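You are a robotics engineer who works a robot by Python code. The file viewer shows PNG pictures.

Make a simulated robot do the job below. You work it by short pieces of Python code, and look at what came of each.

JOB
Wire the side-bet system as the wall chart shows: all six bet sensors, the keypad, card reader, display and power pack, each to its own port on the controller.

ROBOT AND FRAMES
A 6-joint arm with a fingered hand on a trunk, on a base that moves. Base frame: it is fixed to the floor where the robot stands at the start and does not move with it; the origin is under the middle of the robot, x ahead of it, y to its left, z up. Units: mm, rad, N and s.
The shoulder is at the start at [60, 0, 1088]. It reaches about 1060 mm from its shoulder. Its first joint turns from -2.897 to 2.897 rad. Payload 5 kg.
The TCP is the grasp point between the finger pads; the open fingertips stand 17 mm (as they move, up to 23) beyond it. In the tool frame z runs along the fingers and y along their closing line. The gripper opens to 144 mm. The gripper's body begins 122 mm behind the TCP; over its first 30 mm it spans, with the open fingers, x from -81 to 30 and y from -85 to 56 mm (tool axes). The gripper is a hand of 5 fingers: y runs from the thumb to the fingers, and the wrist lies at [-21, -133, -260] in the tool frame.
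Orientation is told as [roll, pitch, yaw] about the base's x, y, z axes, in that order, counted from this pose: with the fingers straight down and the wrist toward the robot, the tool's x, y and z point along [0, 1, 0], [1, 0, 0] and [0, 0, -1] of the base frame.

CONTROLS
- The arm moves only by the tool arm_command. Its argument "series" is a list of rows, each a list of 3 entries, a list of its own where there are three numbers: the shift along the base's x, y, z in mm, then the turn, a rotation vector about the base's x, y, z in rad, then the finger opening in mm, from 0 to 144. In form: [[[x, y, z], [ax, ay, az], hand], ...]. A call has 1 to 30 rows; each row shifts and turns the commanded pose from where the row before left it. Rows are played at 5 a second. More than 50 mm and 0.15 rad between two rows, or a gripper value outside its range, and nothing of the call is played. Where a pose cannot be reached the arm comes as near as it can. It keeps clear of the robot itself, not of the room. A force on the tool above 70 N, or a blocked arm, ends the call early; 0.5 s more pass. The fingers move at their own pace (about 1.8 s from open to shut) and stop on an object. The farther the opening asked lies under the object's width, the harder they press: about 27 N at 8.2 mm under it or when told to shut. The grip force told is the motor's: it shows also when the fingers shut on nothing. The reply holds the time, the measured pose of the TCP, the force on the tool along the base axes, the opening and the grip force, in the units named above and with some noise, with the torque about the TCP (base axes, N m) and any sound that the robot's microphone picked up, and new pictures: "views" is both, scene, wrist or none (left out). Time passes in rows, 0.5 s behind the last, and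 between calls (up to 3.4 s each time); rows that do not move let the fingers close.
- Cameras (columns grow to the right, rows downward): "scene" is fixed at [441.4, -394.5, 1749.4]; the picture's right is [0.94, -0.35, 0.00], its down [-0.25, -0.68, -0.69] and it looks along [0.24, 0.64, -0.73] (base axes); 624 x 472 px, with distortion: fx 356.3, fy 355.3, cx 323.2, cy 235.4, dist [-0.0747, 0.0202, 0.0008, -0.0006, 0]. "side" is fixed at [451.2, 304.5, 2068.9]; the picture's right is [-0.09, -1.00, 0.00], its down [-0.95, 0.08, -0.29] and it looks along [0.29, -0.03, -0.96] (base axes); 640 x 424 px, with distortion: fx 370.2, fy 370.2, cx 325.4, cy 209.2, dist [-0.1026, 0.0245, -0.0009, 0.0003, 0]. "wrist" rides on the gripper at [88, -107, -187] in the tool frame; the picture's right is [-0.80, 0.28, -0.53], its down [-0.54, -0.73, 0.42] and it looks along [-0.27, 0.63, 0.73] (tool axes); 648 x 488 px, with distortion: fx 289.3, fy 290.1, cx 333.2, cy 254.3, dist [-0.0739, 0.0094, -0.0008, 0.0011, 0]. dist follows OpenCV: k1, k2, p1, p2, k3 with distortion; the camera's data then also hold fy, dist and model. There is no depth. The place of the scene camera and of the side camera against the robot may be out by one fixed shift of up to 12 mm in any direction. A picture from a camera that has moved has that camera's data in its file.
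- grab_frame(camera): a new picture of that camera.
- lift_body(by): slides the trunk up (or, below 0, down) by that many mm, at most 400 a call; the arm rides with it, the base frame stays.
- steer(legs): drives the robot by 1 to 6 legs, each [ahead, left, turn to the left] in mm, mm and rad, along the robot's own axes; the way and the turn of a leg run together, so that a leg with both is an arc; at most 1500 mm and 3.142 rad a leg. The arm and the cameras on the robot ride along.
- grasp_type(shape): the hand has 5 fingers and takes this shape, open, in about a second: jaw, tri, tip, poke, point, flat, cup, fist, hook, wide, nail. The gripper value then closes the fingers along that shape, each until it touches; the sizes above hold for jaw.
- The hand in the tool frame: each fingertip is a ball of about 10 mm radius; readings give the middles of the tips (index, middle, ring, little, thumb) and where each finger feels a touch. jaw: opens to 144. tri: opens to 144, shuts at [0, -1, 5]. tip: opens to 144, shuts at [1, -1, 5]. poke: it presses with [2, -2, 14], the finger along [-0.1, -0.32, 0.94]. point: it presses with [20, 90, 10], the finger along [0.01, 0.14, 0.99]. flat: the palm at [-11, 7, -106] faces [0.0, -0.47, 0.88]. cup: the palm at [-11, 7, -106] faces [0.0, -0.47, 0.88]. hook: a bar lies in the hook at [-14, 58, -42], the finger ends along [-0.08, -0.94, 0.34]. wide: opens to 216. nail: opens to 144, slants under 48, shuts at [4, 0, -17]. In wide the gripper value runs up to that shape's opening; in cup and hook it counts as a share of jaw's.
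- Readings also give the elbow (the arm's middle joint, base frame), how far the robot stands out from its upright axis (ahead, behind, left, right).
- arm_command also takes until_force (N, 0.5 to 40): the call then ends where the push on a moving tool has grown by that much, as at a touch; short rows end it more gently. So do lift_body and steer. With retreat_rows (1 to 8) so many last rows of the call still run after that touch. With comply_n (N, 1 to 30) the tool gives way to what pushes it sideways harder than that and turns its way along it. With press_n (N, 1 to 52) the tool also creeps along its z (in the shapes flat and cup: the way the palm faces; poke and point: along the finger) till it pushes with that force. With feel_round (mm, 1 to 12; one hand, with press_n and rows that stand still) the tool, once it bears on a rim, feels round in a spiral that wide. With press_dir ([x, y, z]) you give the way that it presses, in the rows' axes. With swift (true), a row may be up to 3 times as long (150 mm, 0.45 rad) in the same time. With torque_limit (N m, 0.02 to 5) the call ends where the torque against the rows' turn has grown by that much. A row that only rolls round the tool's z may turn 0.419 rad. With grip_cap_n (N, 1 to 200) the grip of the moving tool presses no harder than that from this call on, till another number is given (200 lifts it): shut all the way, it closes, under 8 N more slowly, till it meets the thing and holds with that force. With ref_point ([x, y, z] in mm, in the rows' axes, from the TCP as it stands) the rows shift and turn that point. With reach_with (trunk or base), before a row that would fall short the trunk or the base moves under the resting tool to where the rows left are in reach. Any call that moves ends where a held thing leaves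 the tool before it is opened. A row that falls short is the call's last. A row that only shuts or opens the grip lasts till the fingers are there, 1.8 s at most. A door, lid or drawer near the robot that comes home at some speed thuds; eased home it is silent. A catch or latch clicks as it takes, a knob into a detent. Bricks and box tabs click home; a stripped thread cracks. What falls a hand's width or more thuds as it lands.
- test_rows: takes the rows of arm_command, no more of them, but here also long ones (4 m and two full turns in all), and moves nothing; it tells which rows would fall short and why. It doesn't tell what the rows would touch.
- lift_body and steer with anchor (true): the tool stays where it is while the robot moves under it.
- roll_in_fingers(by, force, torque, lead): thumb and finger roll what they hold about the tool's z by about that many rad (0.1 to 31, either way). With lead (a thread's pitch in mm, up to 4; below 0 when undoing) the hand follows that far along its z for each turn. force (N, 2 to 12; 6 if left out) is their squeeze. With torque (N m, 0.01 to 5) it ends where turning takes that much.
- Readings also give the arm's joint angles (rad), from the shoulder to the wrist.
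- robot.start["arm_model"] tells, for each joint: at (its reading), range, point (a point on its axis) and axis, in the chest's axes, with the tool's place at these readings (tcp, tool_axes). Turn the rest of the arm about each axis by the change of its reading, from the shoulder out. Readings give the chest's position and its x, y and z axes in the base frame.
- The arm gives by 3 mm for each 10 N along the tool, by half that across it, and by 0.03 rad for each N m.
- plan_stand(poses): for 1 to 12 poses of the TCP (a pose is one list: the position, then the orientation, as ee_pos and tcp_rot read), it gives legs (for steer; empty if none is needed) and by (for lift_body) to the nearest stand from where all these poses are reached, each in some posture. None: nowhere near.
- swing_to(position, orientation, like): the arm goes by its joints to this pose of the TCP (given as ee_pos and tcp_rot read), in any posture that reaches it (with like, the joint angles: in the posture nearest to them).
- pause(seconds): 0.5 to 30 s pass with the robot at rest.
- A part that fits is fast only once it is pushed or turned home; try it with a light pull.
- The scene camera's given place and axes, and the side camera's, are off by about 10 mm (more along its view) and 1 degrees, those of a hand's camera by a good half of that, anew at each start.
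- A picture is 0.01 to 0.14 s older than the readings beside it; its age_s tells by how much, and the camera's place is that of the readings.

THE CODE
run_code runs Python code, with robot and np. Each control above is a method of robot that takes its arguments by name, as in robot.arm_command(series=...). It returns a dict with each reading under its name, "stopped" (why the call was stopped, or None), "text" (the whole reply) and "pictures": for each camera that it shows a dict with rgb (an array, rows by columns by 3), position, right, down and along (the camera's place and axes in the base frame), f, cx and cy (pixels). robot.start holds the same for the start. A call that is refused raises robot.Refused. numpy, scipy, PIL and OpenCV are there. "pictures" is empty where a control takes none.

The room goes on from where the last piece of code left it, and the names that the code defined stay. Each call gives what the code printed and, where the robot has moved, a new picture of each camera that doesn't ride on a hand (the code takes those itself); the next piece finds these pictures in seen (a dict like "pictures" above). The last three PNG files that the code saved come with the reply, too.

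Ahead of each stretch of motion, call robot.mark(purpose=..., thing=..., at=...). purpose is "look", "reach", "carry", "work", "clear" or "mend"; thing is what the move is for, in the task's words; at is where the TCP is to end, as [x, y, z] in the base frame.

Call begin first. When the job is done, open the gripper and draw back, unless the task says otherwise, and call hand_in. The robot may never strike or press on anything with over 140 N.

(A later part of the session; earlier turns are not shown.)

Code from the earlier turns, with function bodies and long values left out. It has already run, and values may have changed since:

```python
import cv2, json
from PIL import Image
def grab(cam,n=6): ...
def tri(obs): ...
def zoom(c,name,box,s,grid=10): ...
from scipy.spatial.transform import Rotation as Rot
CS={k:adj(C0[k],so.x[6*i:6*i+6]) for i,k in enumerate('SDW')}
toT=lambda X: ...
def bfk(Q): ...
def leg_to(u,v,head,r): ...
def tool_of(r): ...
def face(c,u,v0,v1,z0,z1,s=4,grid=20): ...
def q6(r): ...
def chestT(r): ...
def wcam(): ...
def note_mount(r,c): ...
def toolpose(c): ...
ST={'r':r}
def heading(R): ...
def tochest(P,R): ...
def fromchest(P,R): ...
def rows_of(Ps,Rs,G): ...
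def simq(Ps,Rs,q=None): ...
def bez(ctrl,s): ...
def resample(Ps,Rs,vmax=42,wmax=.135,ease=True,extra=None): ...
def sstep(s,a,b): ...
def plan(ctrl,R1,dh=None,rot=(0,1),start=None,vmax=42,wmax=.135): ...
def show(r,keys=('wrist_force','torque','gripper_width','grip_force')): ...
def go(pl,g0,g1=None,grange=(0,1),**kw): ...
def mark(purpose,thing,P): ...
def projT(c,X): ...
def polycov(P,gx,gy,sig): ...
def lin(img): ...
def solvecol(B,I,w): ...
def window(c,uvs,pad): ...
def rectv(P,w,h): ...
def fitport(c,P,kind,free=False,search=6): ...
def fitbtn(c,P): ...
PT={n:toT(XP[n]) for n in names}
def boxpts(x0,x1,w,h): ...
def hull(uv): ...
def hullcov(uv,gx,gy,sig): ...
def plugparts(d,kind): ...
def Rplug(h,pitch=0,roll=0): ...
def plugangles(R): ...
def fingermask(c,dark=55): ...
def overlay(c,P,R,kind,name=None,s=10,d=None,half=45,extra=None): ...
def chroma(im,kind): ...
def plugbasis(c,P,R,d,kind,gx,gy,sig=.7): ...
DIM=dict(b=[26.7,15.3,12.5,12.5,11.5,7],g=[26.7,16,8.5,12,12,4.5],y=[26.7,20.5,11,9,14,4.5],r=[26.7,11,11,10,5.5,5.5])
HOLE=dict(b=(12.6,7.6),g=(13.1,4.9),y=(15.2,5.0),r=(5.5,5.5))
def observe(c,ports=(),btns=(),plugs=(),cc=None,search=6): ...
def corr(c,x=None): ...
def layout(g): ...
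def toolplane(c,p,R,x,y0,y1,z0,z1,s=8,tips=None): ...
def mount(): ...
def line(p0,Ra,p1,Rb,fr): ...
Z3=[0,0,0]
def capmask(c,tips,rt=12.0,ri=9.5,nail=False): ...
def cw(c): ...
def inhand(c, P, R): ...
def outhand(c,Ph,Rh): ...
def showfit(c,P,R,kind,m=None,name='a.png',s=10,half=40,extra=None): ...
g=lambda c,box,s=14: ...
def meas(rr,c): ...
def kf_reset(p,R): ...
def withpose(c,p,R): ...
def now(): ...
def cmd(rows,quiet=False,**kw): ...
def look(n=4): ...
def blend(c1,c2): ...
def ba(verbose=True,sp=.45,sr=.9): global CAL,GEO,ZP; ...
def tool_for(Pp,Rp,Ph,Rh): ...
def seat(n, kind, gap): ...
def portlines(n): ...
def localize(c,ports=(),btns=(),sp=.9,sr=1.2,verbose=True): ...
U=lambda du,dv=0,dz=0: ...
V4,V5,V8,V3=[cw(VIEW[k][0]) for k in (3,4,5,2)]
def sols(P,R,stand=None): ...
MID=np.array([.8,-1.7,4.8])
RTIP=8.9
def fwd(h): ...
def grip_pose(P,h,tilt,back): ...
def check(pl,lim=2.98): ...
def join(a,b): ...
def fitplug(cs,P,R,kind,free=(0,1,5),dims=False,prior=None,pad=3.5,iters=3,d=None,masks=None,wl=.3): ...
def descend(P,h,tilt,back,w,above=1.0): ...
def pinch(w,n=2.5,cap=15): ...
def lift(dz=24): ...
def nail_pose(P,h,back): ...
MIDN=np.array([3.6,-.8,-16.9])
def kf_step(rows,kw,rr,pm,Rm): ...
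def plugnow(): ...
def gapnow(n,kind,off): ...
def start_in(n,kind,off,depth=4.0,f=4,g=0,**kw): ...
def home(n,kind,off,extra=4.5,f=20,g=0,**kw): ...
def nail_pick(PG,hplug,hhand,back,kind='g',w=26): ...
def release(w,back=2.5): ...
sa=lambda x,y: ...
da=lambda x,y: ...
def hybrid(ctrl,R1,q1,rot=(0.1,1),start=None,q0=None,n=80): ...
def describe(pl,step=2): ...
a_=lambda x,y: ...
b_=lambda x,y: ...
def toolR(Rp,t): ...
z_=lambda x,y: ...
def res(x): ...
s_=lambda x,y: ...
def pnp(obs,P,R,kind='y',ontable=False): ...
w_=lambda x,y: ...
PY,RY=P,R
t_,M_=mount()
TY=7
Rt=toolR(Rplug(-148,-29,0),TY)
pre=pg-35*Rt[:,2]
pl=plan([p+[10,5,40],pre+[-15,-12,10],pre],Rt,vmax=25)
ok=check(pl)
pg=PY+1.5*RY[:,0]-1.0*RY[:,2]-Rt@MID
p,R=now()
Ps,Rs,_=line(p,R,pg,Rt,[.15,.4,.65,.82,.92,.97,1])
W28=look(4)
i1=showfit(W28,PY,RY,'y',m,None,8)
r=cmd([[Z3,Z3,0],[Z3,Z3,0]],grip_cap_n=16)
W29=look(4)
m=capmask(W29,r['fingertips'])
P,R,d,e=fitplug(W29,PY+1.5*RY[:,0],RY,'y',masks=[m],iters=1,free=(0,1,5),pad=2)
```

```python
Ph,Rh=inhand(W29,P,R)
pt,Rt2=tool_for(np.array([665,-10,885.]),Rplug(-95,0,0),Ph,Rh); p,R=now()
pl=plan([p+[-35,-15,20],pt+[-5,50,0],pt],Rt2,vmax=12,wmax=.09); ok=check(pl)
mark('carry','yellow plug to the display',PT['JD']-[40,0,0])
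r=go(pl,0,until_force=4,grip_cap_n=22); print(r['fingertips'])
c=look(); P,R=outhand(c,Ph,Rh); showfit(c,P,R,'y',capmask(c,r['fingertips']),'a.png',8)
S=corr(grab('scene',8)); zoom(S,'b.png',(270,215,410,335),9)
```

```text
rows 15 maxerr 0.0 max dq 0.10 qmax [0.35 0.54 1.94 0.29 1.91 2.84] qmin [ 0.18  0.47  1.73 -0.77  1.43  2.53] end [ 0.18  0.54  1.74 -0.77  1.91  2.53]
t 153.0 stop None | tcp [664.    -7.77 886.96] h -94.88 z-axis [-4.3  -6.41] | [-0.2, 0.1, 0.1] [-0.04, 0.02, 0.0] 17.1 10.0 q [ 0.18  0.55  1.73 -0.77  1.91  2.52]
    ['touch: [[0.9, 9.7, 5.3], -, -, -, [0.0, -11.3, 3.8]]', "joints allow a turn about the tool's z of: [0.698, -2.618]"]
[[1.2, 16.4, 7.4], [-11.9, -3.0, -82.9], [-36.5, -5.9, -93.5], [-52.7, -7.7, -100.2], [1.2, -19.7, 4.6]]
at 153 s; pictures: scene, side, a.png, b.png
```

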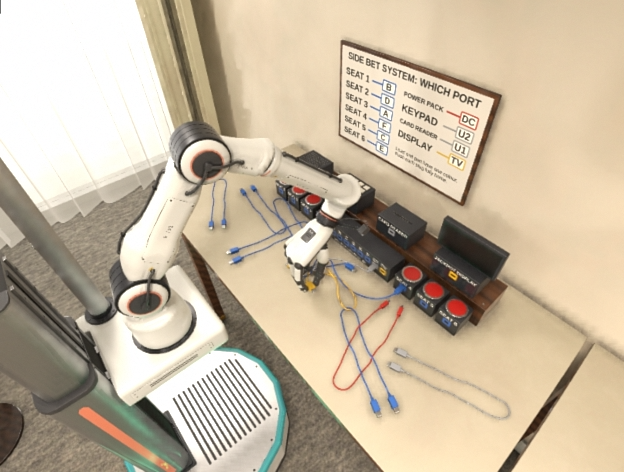

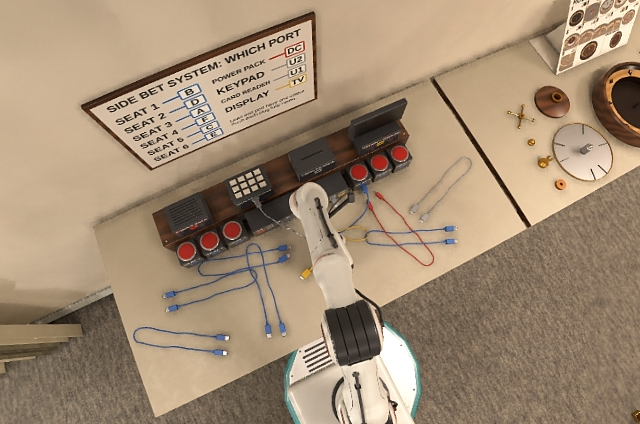

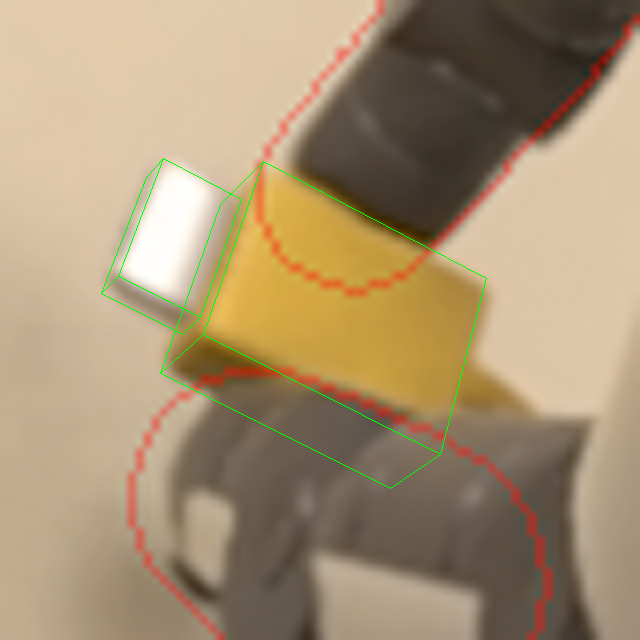

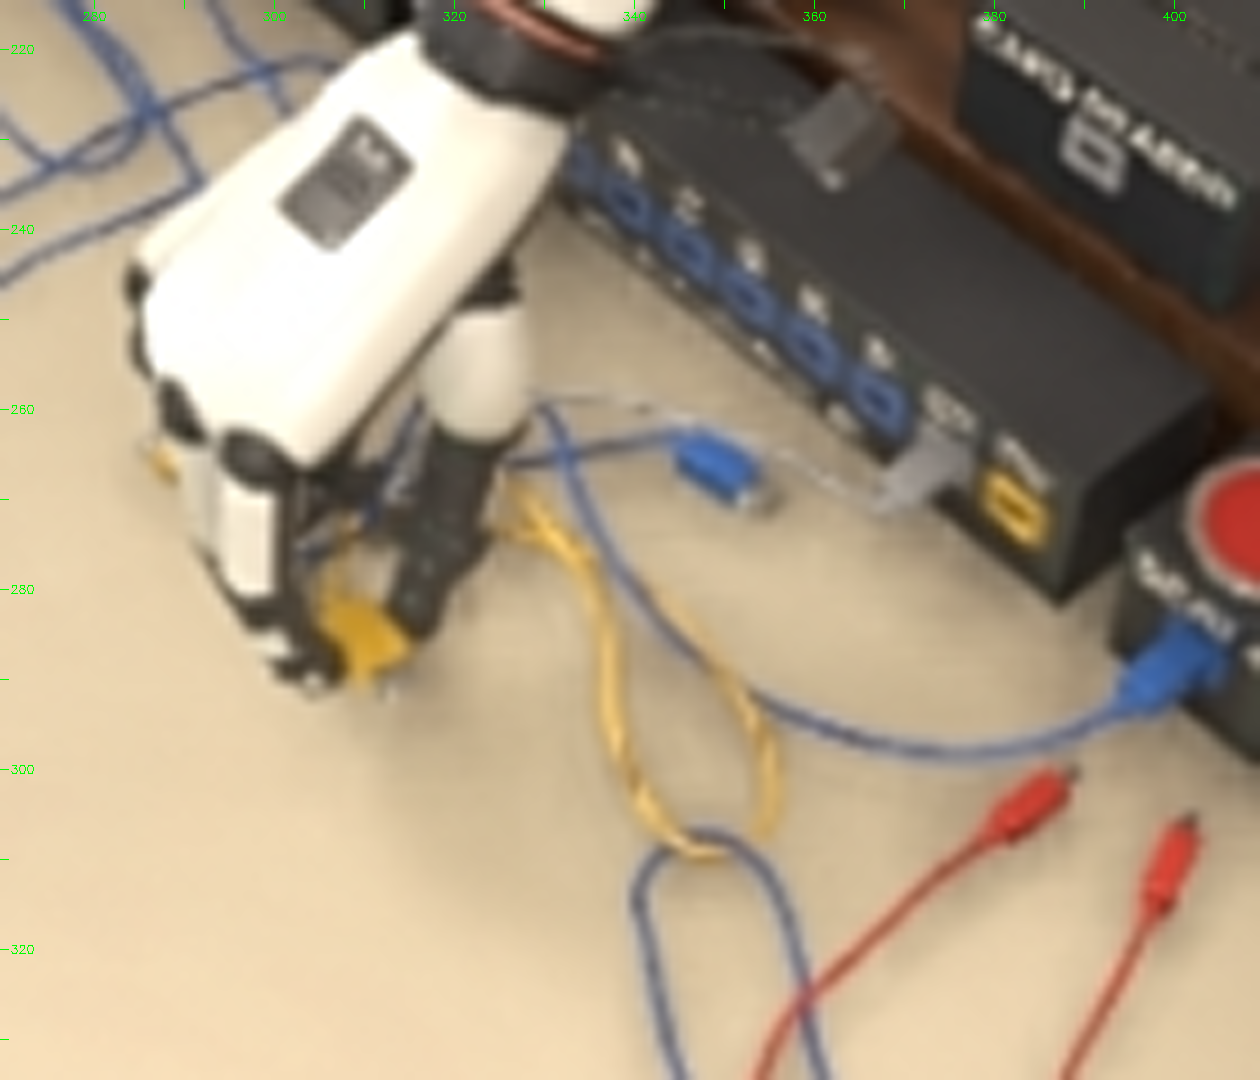

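```python
pt,Rt2=tool_for(seat('JD','y',9),np.eye(3),Ph,Rh); mid=pt+[-120,15,0]; p,R=now()
pl=plan([p+[10,-130,10],mid+[-55,25,-30],mid],Rt2,vmax=20,wmax=.12,rot=(0,.9)); ok=check(pl)
r=go(pl,0,until_force=3.5); print(r['fingertips'])
c=look(); W30=c; P,R=outhand(c,Ph,Rh); showfit(c,P,R,'y',capmask(c,r['fingertips']),'a.png',8)
S=corr(grab('scene',8)); zoom(S,'b.png',(270,215,430,385),7); zoom(c,'c.png',(0,0,648,488),2,0)
```

```text
rows 20 maxerr 0.0 max dq 0.11 qmax [ 0.5   0.56  1.91 -0.77  1.91  2.52] qmin [ 0.18  0.33  1.69 -1.22  0.83  1.49] end [ 0.5   0.39  1.75 -1.12  0.86  1.49]
t 166.4 stop None | tcp [ 797.07 -275.49  965.53] h 0.20 z-axis [ 6.76 -3.7 ] | [-0.2, -0.1, -0.6] [-0.01, -0.01, -0.01] 16.2 10.3 q [ 0.5   0.39  1.75 -1.12  0.87  1.49]
    ['touch: [[0.5, 10.5, 5.6], -, -, -, [0.1, -11.0, 4.0]]', "joints allow a turn about the tool's z of: [1.745, -0.524]"]
[[1.5, 17.0, 5.5], [-11.9, -3.0, -82.9], [-36.5, -5.9, -93.5], [-52.7, -7.7, -100.2], [1.2, -19.7, 4.6]]
at 167 s; pictures: scene, side, a.png, b.png, c.png
```

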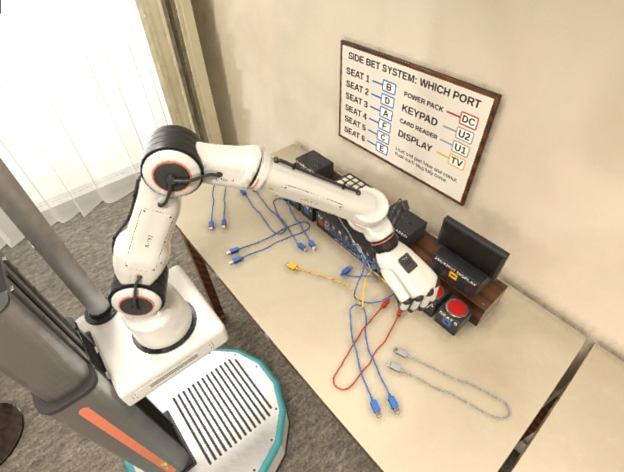

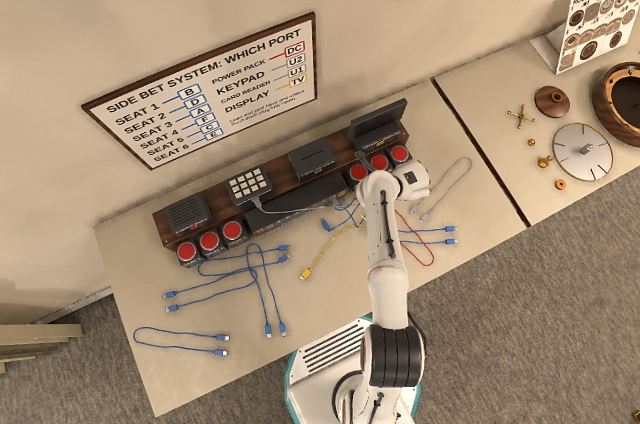

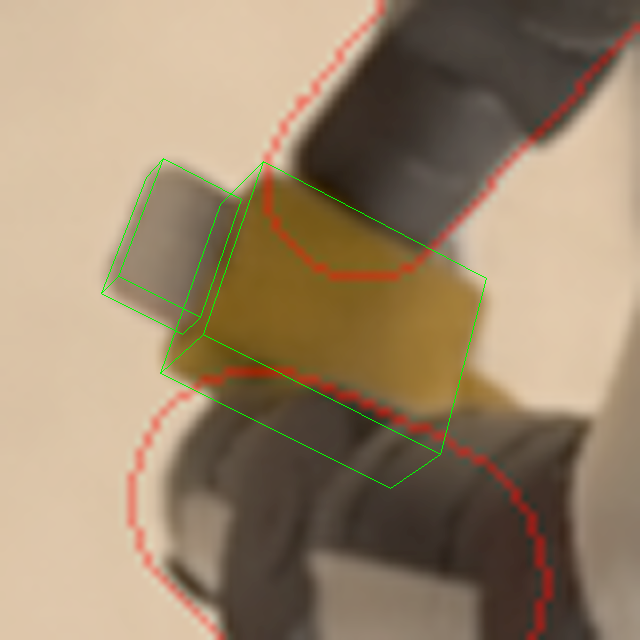

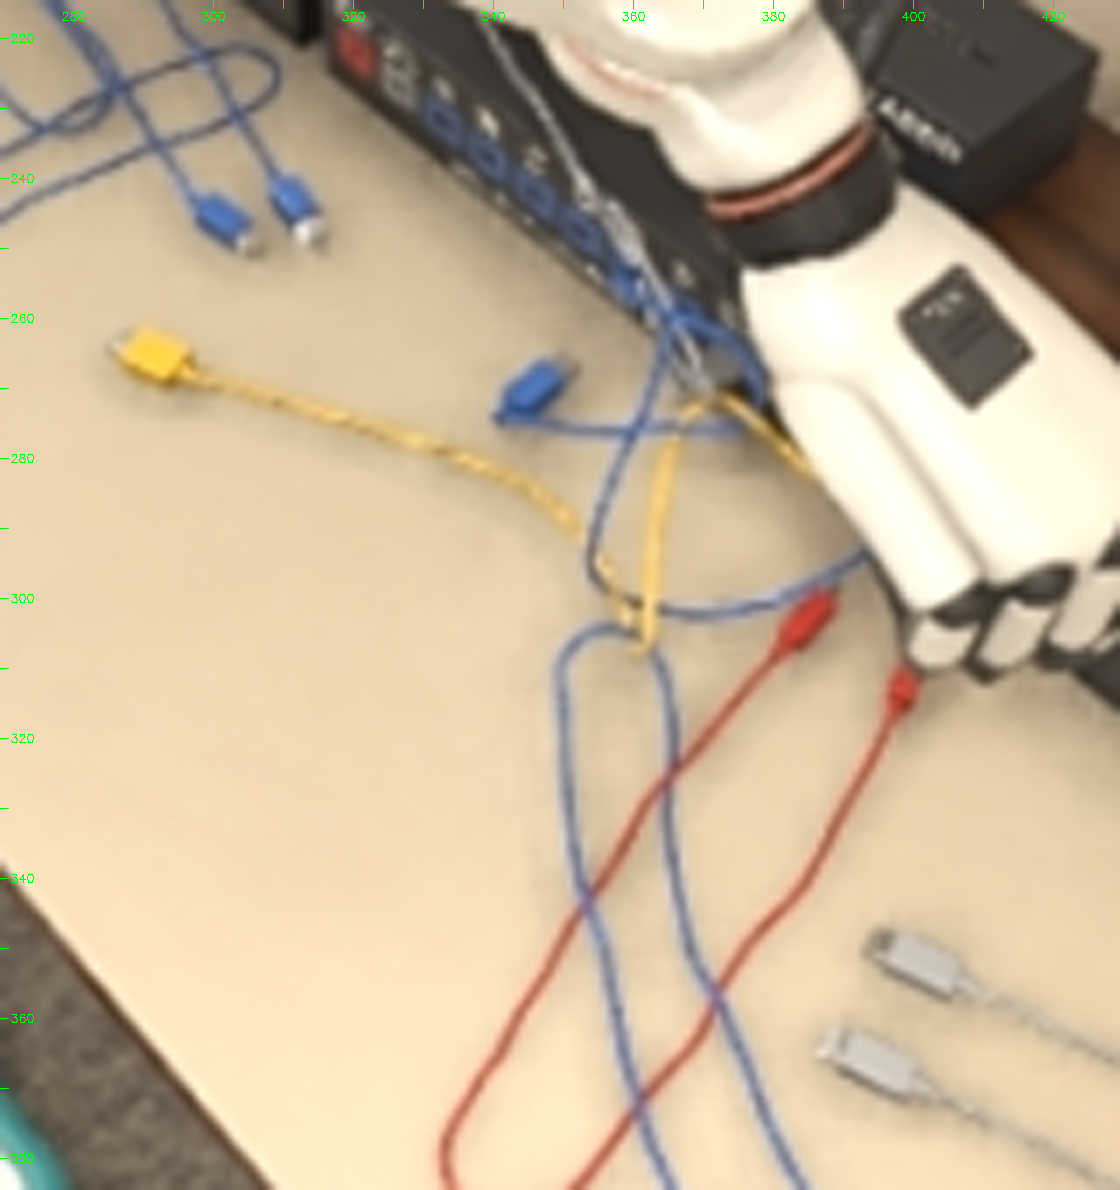

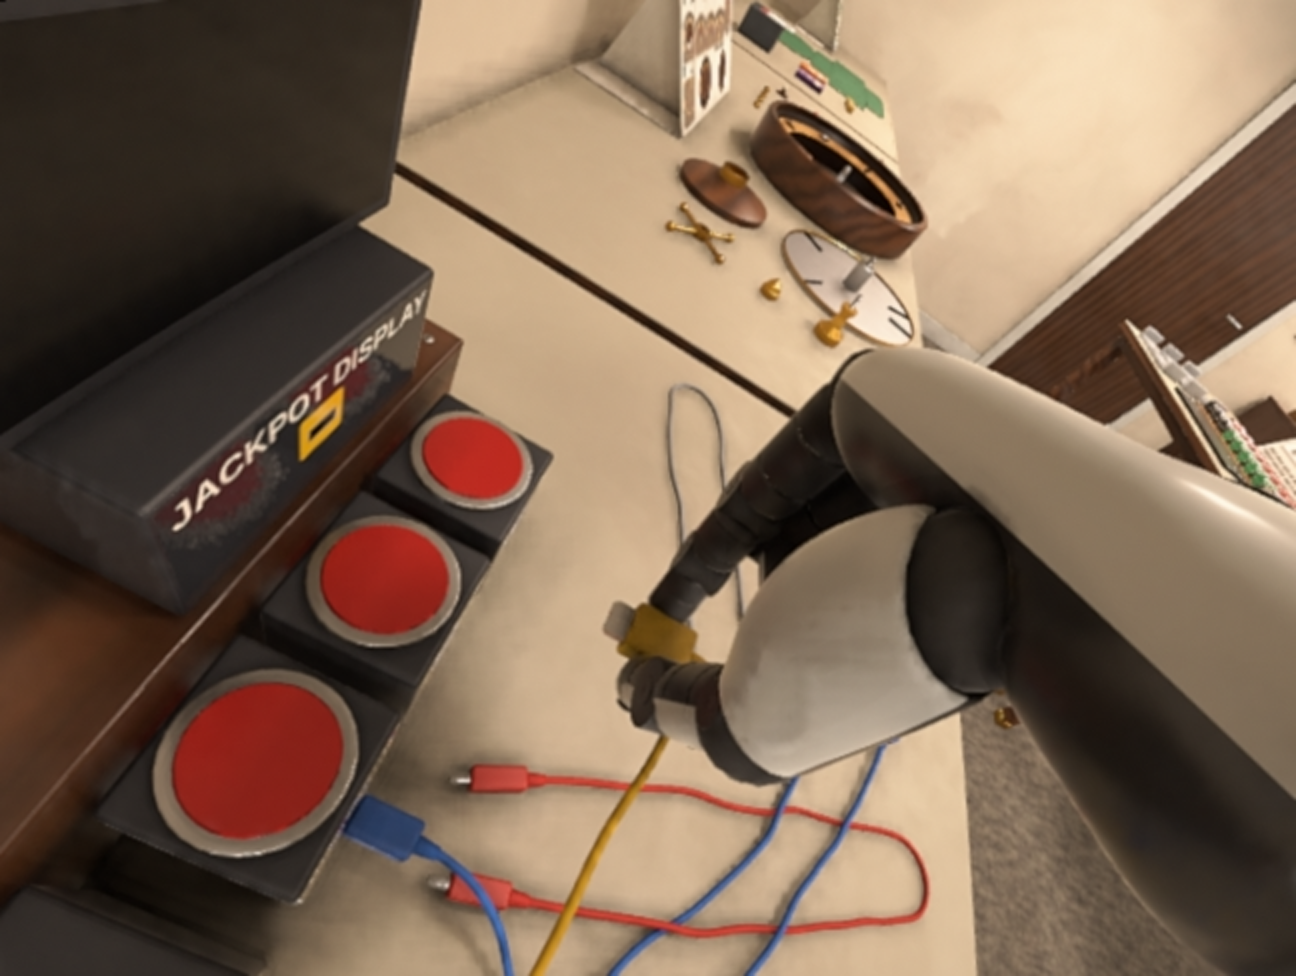

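```python
for a,b in(((447.5,215.5),(358,2)),((508,254),(447,54))): X,e=tri([(CS['S'],a),(V3,b)]); print(toT(X),e)
print('camera at the seat',pt+[20,0,0]+Rt2@t_)
c2,x=localize(W30,['JD'],['bt4','bt5','bt6'])
m=capmask(W30,ST['r']['fingertips']); P0,R0_=outhand(W30,Ph,Rh); P,R,d,e=fitplug(W30,P0,R0_,'y',masks=[m],iters=1,wl=.5); print(P0,P,plugangles(R),inhand(W30,P,R)[0],e)
P_,R_,d,e=fitplug(W30,P0,R0_,'y',masks=[m],iters=1,wl=.5,free=range(6),prior=[2,1,1,4,3,3]); print(P_,plugangles(R_),inhand(W30,P_,R_)[0],e)
Image.fromarray(np.hstack([showfit(W30,P,R,'y',m,None,8),showfit(W30,P_,R_,'y',m,None,8)])).save('a.png')
```

```text
[1002.53 -196.39 1094.72] [array([-0.,  0.]), array([-0. , -0.1])]
[ 992.58 -382.85 1096.63] [array([-0.5,  1.2]), array([ 0.3, -2.5])]
camera at the seat [1002.63 -170.81 1154.22]
loc [-0.59  0.35 -0.07 -0.27  0.24 -0.02] {'JD': [-0.5, 0.2], 'bt4': [-0.0, -0.1], 'bt5': [0.1, 0.2], 'bt6': [0.2, -0.2]}
[ 798.63 -274.49  963.3 ] [ 798.4  -273.98  963.3 ] [-3.77 -0.11 -0.03] [ 1.43 -1.86  2.32] 1.3125496022299723
[ 798.92 -272.92  965.53] [-5.23 -5.19 14.23] [ 2.21 -2.78  0.11] 1.2185905604442862
at 167 s; pictures: a.png
```

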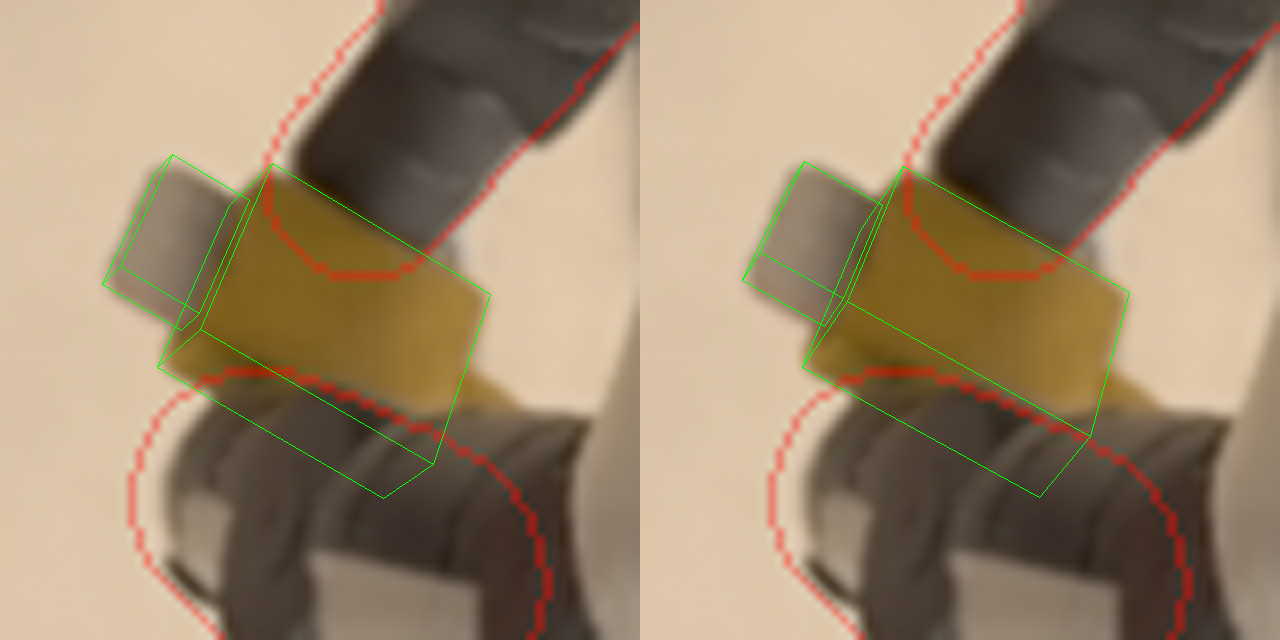

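```python
Ph=np.array([1.6,-1.7,2.4]); Rh=Rh@Rot.from_euler('z',-1.5,degrees=True).as_matrix(); off=-x[:3]
pt,Rt2=tool_for(seat('JD','y',8)+off,np.eye(3),Ph,Rh); mark('carry','yellow plug to the display',pt)
pl=plan([pt+[-60,5,2],pt+[-25,0,0],pt],Rt2,vmax=24); check(pl); r=go(pl,0,grip_cap_n=200)
c=look(); m=capmask(c,r['fingertips']); P0,R0_=outhand(c,Ph,Rh); P,R,d,e=fitplug(c,P0,R0_,'y',masks=[m],iters=1,wl=.5); print(P0,P,plugangles(R),inhand(c,P,R)[0],r['fingertips']); i1=showfit(c,P0,R0_,'y',m,'a.png',9)
c2,x2=localize(c,[],['bt4','bt5','bt6']); zoom(c,'b.png',(0,0,648,488),2,0)
```

```text
rows 7 maxerr 0.0 max dq 0.09 qmax [ 0.5   0.7   1.75 -1.06  1.03  1.49] qmin [ 0.43  0.39  1.27 -1.12  0.87  1.3 ] end [ 0.43  0.7   1.27 -1.06  1.03  1.3 ]
t 168.5 stop None | tcp [ 919.59 -291.14  965.49] h 1.68 z-axis [ 6.83 -3.55] | [-0.5, 0.9, -1.1] [0.01, 0.01, 0.02] 15.6 12.3 q [ 0.43  0.7   1.26 -1.06  1.04  1.29]
    ['touch: [[1.6, 11.3, 5.2], -, -, -, [-0.1, -9.4, 3.2]]', "joints allow a turn about the tool's z of: [0.698, -0.698]"]
[ 921.91 -289.65  963.04] [ 922.09 -292.29  963.04] [-0.03 -0.17 -0.09] [1.7  0.94 2.59] [[3.0, 17.0, 6.6], [-12.3, -2.9, -84.7], [-36.5, -5.9, -93.5], [-52.7, -7.7, -100.2], [-0.3, -17.7, 3.9]]
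Traceback (most recent call last):
  File "code79", line 6, in <module>
    c2,x2=localize(c,[],['bt4','bt5','bt6']); zoom(c,'b.png',(0,0,648,488),2,0)
          ~~~~~~~~^^^^^^^^^^^^^^^^^^^^^^^^^^
  File "code29", line 7, in localize
    P,uv,rad,s=fitbtn(c,PT[n]); o[n]=(uv,.25 if abs(rad-25.3)<.5 and s<.7 else 2.)
               ~~~~~~^^^^^^^^^
  File "code13", line 59, in fitbtn
    pts=np.array(pts); so=least_squares(lambda p:np.linalg.norm(pts[:,:2]-p[:2],axis=1)-p[2],[P[0],P[1],rad],loss='cauchy',f_scale=.4)
                          ~~~~~~~~~~~~~^^^^^^^^^^^^^^^^^^^^^^^^^^^^^^^^^^^^^^^^^^^^^^^^^^^^^^^^^^^^^^^^^^^^^^^^^^^^^^^^^^^^^^^^^^^^^^^
  File "code13", line 59, in <lambda>
    pts=np.array(pts); so=least_squares(lambda p:np.linalg.norm(pts[:,:2]-p[:2],axis=1)-p[2],[P[0],P[1],rad],loss='cauchy',f_scale=.4)
                                                                ~~~^^^^^^
IndexError: too many indices for array: array is 1-dimensional, but 2 were indexed
at 169 s; pictures: scene, side, a.png
```

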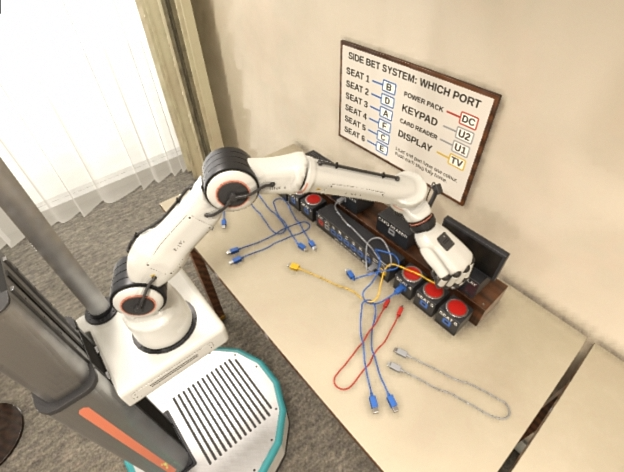

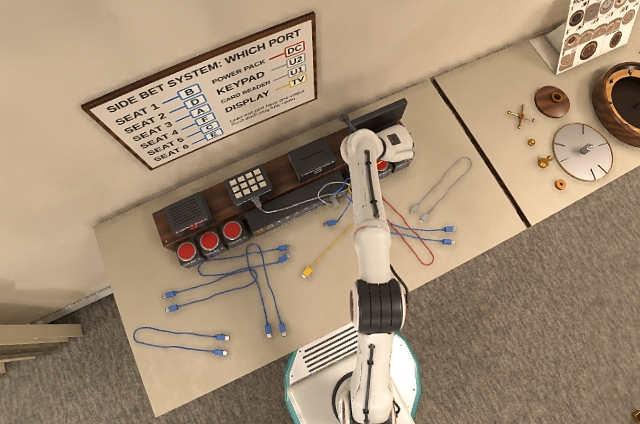

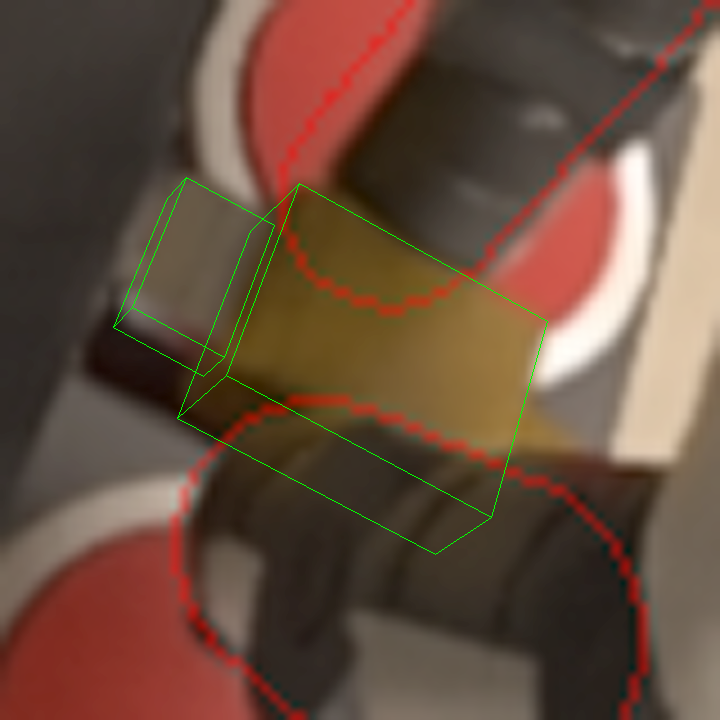

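```python
W31=c; box=(292,290,362,340)
def ovl(c,Ph,Rh,kind,box,s=13,gam=.55):
    im=(255*(cv2.resize(c['rgb'][box[1]:box[3],box[0]:box[2]],None,fx=s,fy=s,interpolation=cv2.INTER_CUBIC)/255.)**gam).astype(np.uint8)
    P,R=outhand(c,Ph,Rh)
    for X in plugparts(DIM[kind],kind)[:2]:
        for uv in projT(c,P+X@R.T): cv2.circle(im,tuple(((uv-box[:2]+.5)*s).astype(int)),2,(0,255,0),-1)
    return im
Image.fromarray(np.vstack([ovl(W30,Ph,Rh,'y',box),ovl(W31,Ph,Rh,'y',box)])).save('a.png')
```

```text
at 169 s; pictures: a.png
```

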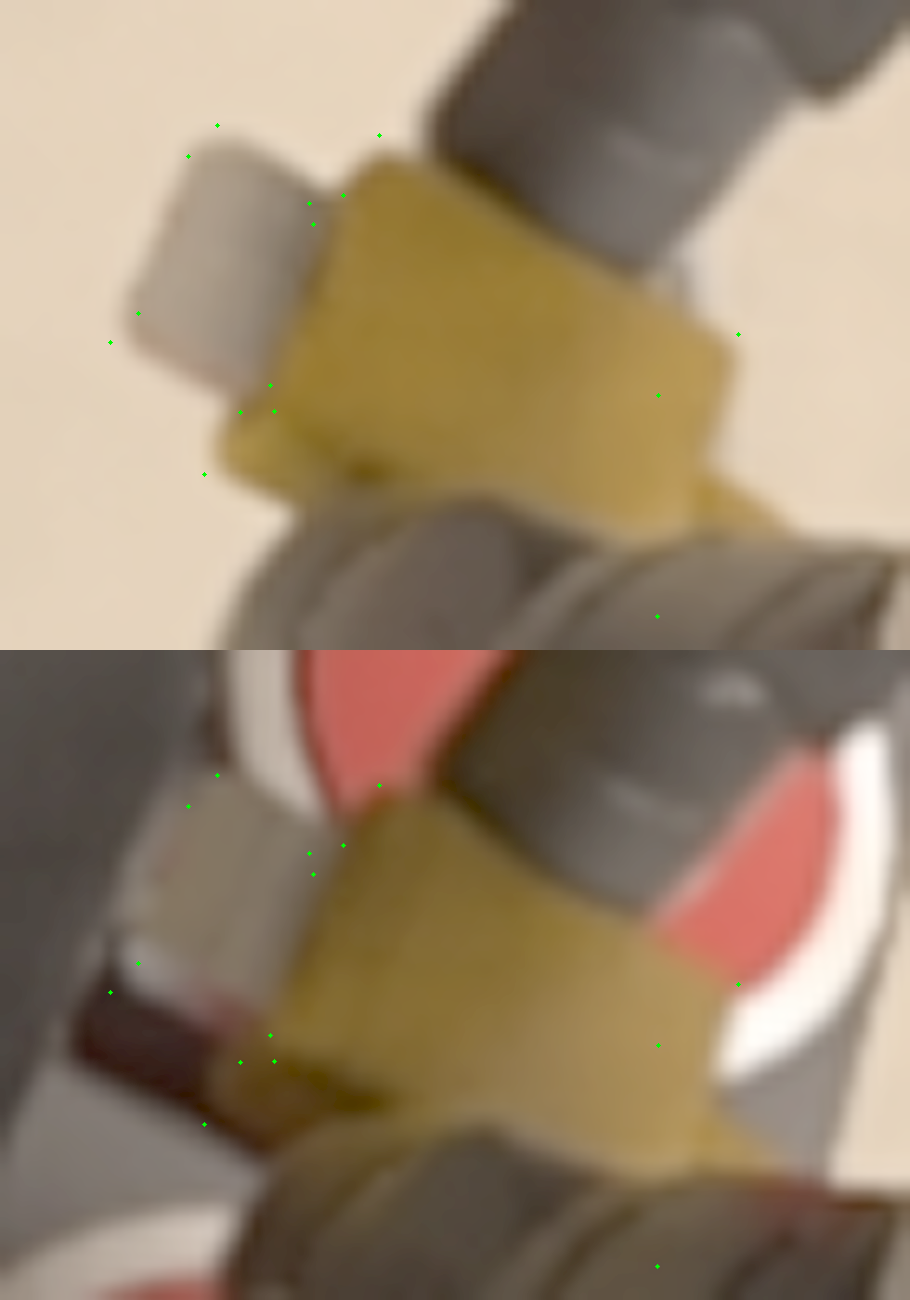

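```python
Ph=np.array([1.8,-.8,2.6]); Rh=Rh@Rot.from_euler('z',-.7,degrees=True).as_matrix()
mark('work','yellow plug into the display port',now()[0]+[18,0,0])
r=start_in('JD','y',off,depth=4.,f=4.5)
if not r['stopped']: r=home('JD','y',off,extra=4.,f=15)
c=look(); Image.fromarray(ovl(c,Ph,Rh,'y',box)).save('a.png')
```

```text
err [6.81 1.11 0.41] [-0.71 -0.17 -0.09]
t 170.7 stop None | tcp [ 930.06 -289.82  965.66] h 1.68 z-axis [ 6.8  -3.56] | [-2.4, -1.5, -0.2] [-0.01, 0.02, -0.05] 16.7 22.9 q [ 0.42  0.73  1.22 -1.06  1.06  1.27]
    ['touch: [[-0.2, 9.5, 5.5], -, -, -, [-0.4, -11.5, 3.8]]', "joints allow a turn about the tool's z of: [0.698, -0.698]"]
   tip depth 2.3
t 172.2 stop stopped in row 5: the force on the tool changed by as much as was asked; the commanded pose now lies on the row's line, as far along as the tool got | tcp [ 931.84 -290.85  965.53] h 1.60 z-axis [ 6.76 -3.57] | [0.5, 0.6, -1.0] [0.03, 0.03, 0.07] 12.6 27.3 q [ 0.42  0.74  1.19 -1.06  1.09  1.26]
    ['touch: [[3.1, 11.9, 5.0], -, -, -, [-4.8, -8.3, 2.4]]', "joints allow a turn about the tool's z of: [0.698, -0.698]", "stopped in row 5: the force on the tool changed by as much as was asked; the commanded pose now lies on the row's line, as far along as the tool got"]
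   tip depth 4.9 [[2.6, 14.2, 4.4], [-12.3, -2.9, -84.7], [-35.4, -4.8, -93.5], [-51.4, -7.6, -99.9], [-6.8, -16.0, 2.4]]
at 172 s; pictures: scene, side, a.png
```

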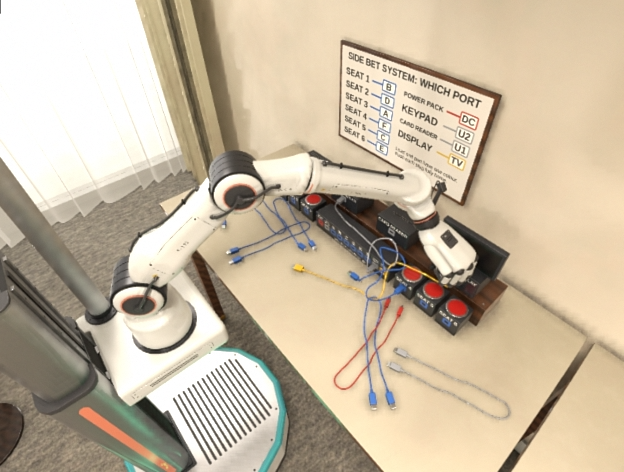

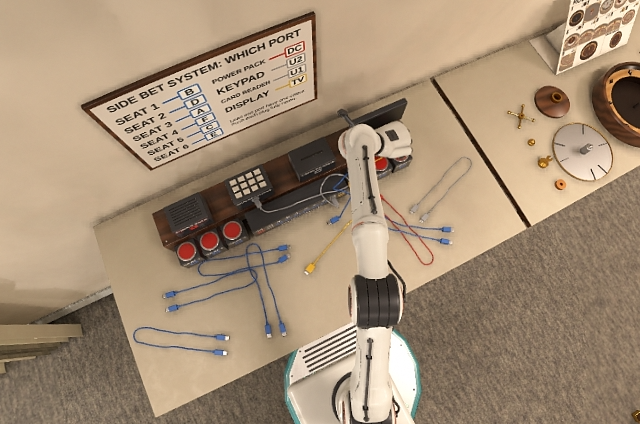

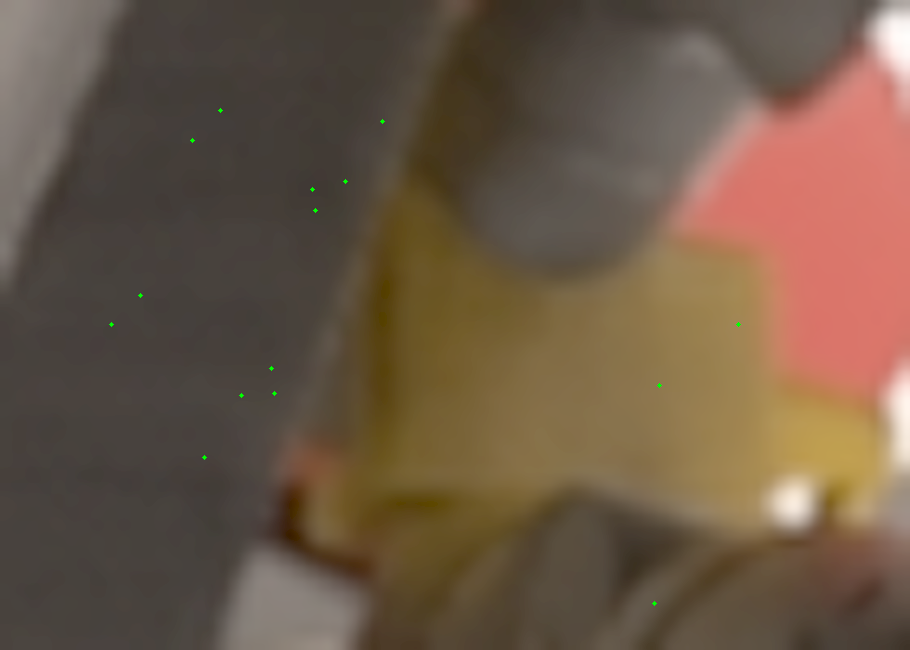

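```python
p,R=now(); mark('mend','yellow plug for the display, lined up anew',p+[-75,0,0])
r=cmd([[U(-s),Z3,0] for s in(6,16,24,20,9)],grip_cap_n=18); print(r['fingertips'])
W32=look(8); box=(292,285,362,345); Image.fromarray(ovl(W32,Ph,Rh,'y',box,16,.7)).save('a.png'); zoom(W32,'b.png',(0,0,648,488),2,0)
S=corr(grab('scene',10)); m_=projT(S,plugnow()[0]).astype(int); zoom(S,'c.png',(m_[0]-30,m_[1]-30,m_[0]+30,m_[1]+30),14)
```

```text
t 173.9 stop None | tcp [ 856.77 -291.55  965.81] h 1.50 z-axis [ 6.71 -3.58] | [0.4, 0.1, -0.7] [0.05, 0.0, 0.01] 14.4 8.4 q [ 0.48  0.54  1.52 -1.08  0.94  1.38]
    ['touch: [[1.8, 11.0, 4.6], -, -, -, [-2.5, -10.3, 4.8]]', "joints allow a turn about the tool's z of: [1.222, -0.698]"]
[[2.4, 14.8, 4.5], [-12.3, -2.9, -84.7], [-35.6, -5.8, -93.3], [-53.1, -8.2, -100.5], [-3.7, -17.8, 3.5]]
at 174 s; pictures: scene, side, a.png, b.png, c.png
```

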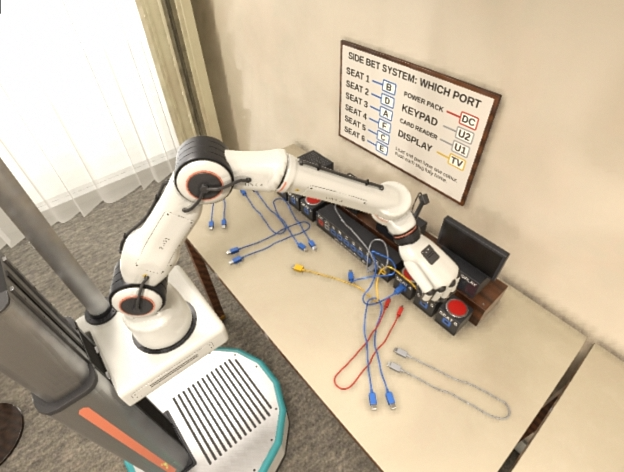

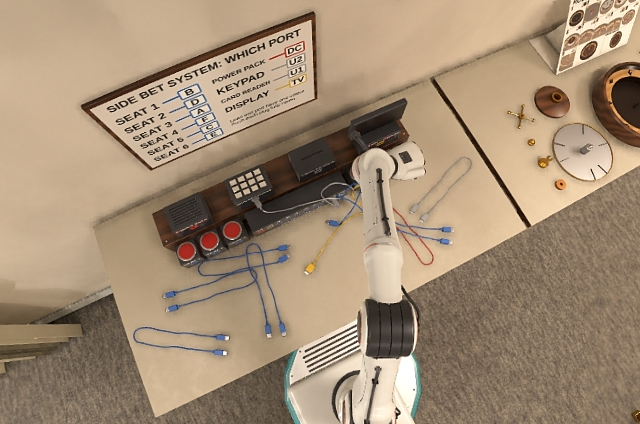

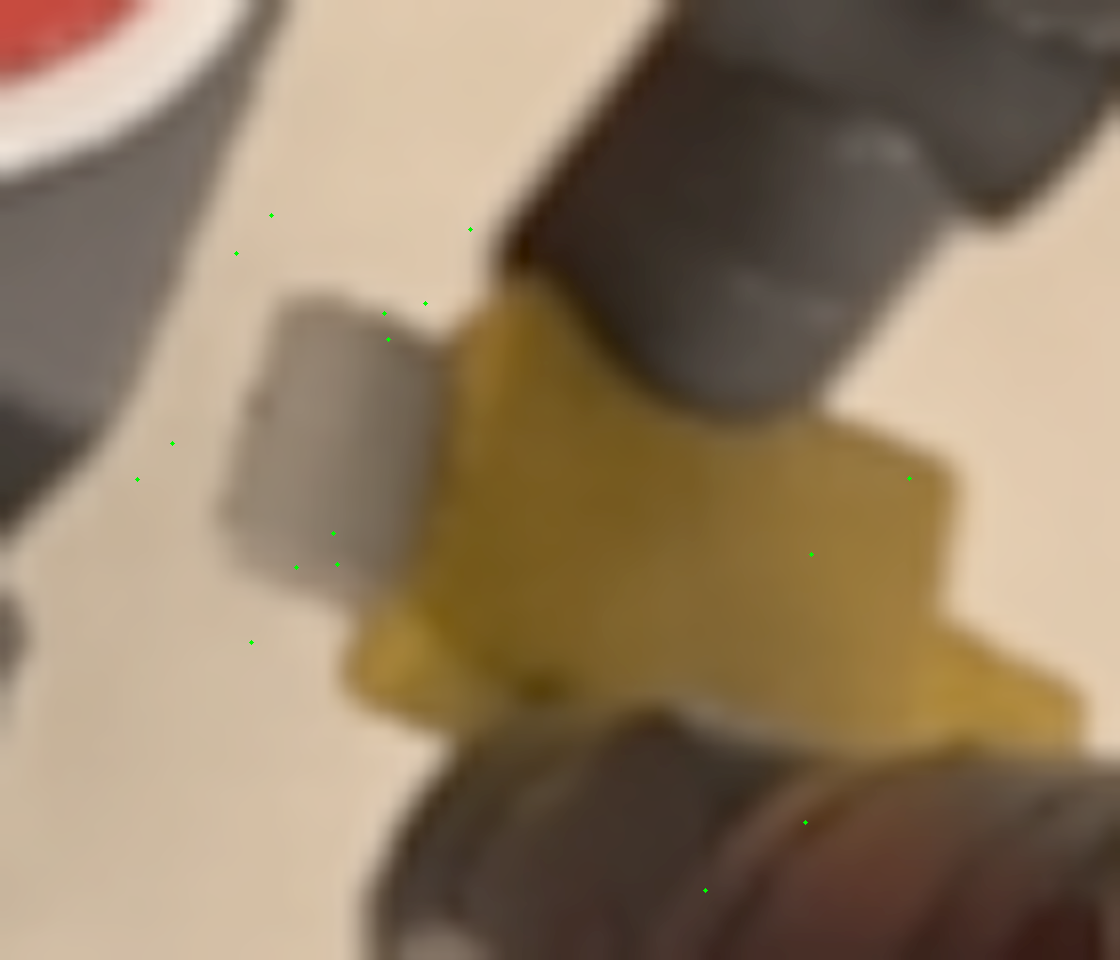

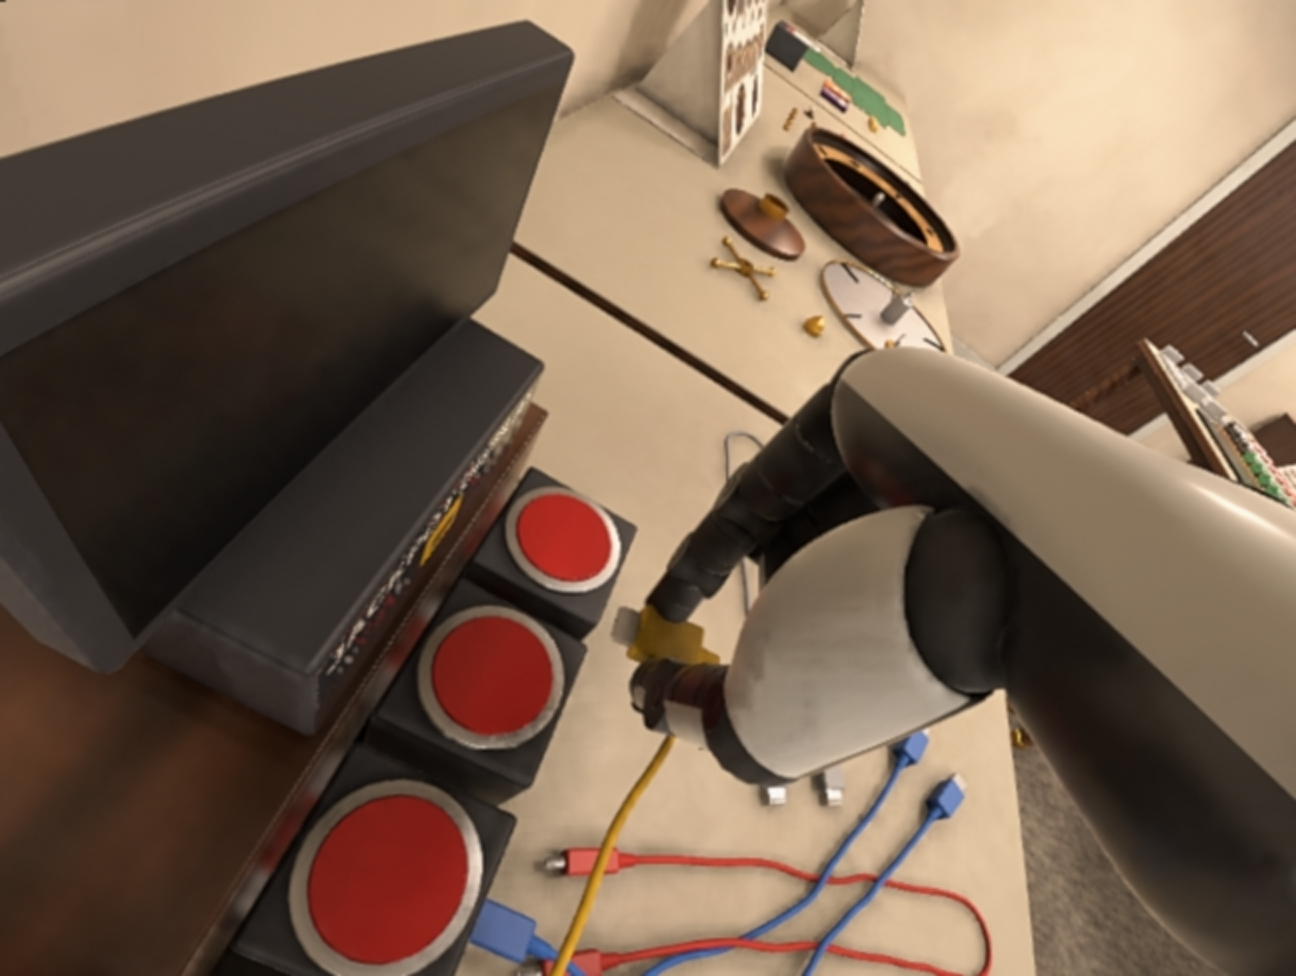

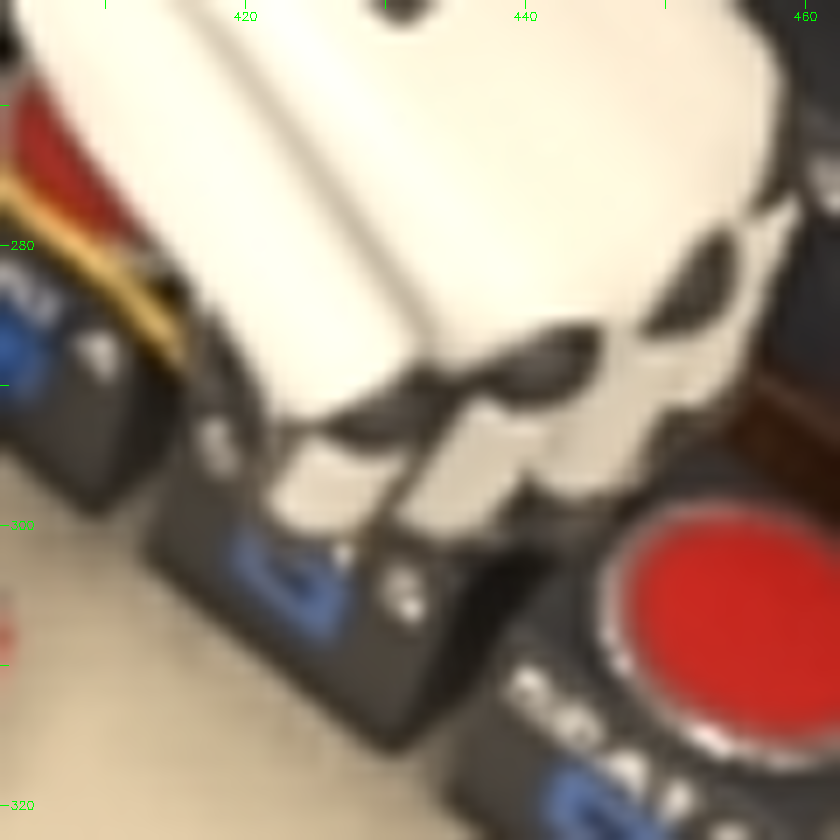

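```python
import inspect
print(MID,MIDN,RTIP,HOLE,DIM)
W=look(8)
Image.fromarray(cv2.resize(W['rgb'],None,fx=2,fy=2,interpolation=cv2.INTER_CUBIC)).save('w.png')
box=(282,265,382,365)
Image.fromarray(ovl(W,Ph,Rh,'y',box,10)).save('z.png')
```

```text
[ 0.8 -1.7  4.8] [  3.6  -0.8 -16.9] 8.9 {'b': (12.6, 7.6), 'g': (13.1, 4.9), 'y': (15.2, 5.0), 'r': (5.5, 5.5)} {'b': [26.3, 15.4, 12, 12.5, 11.5, 7], 'g': [26.2, 15.7, 8.2, 10.5, 12, 4.5], 'y': [26.3, 20.3, 10.5, 9, 14, 4.5], 'r': [26.7, 11, 11, 10, 5.5, 5.5]}
at 174 s; pictures: w.png, z.png
```

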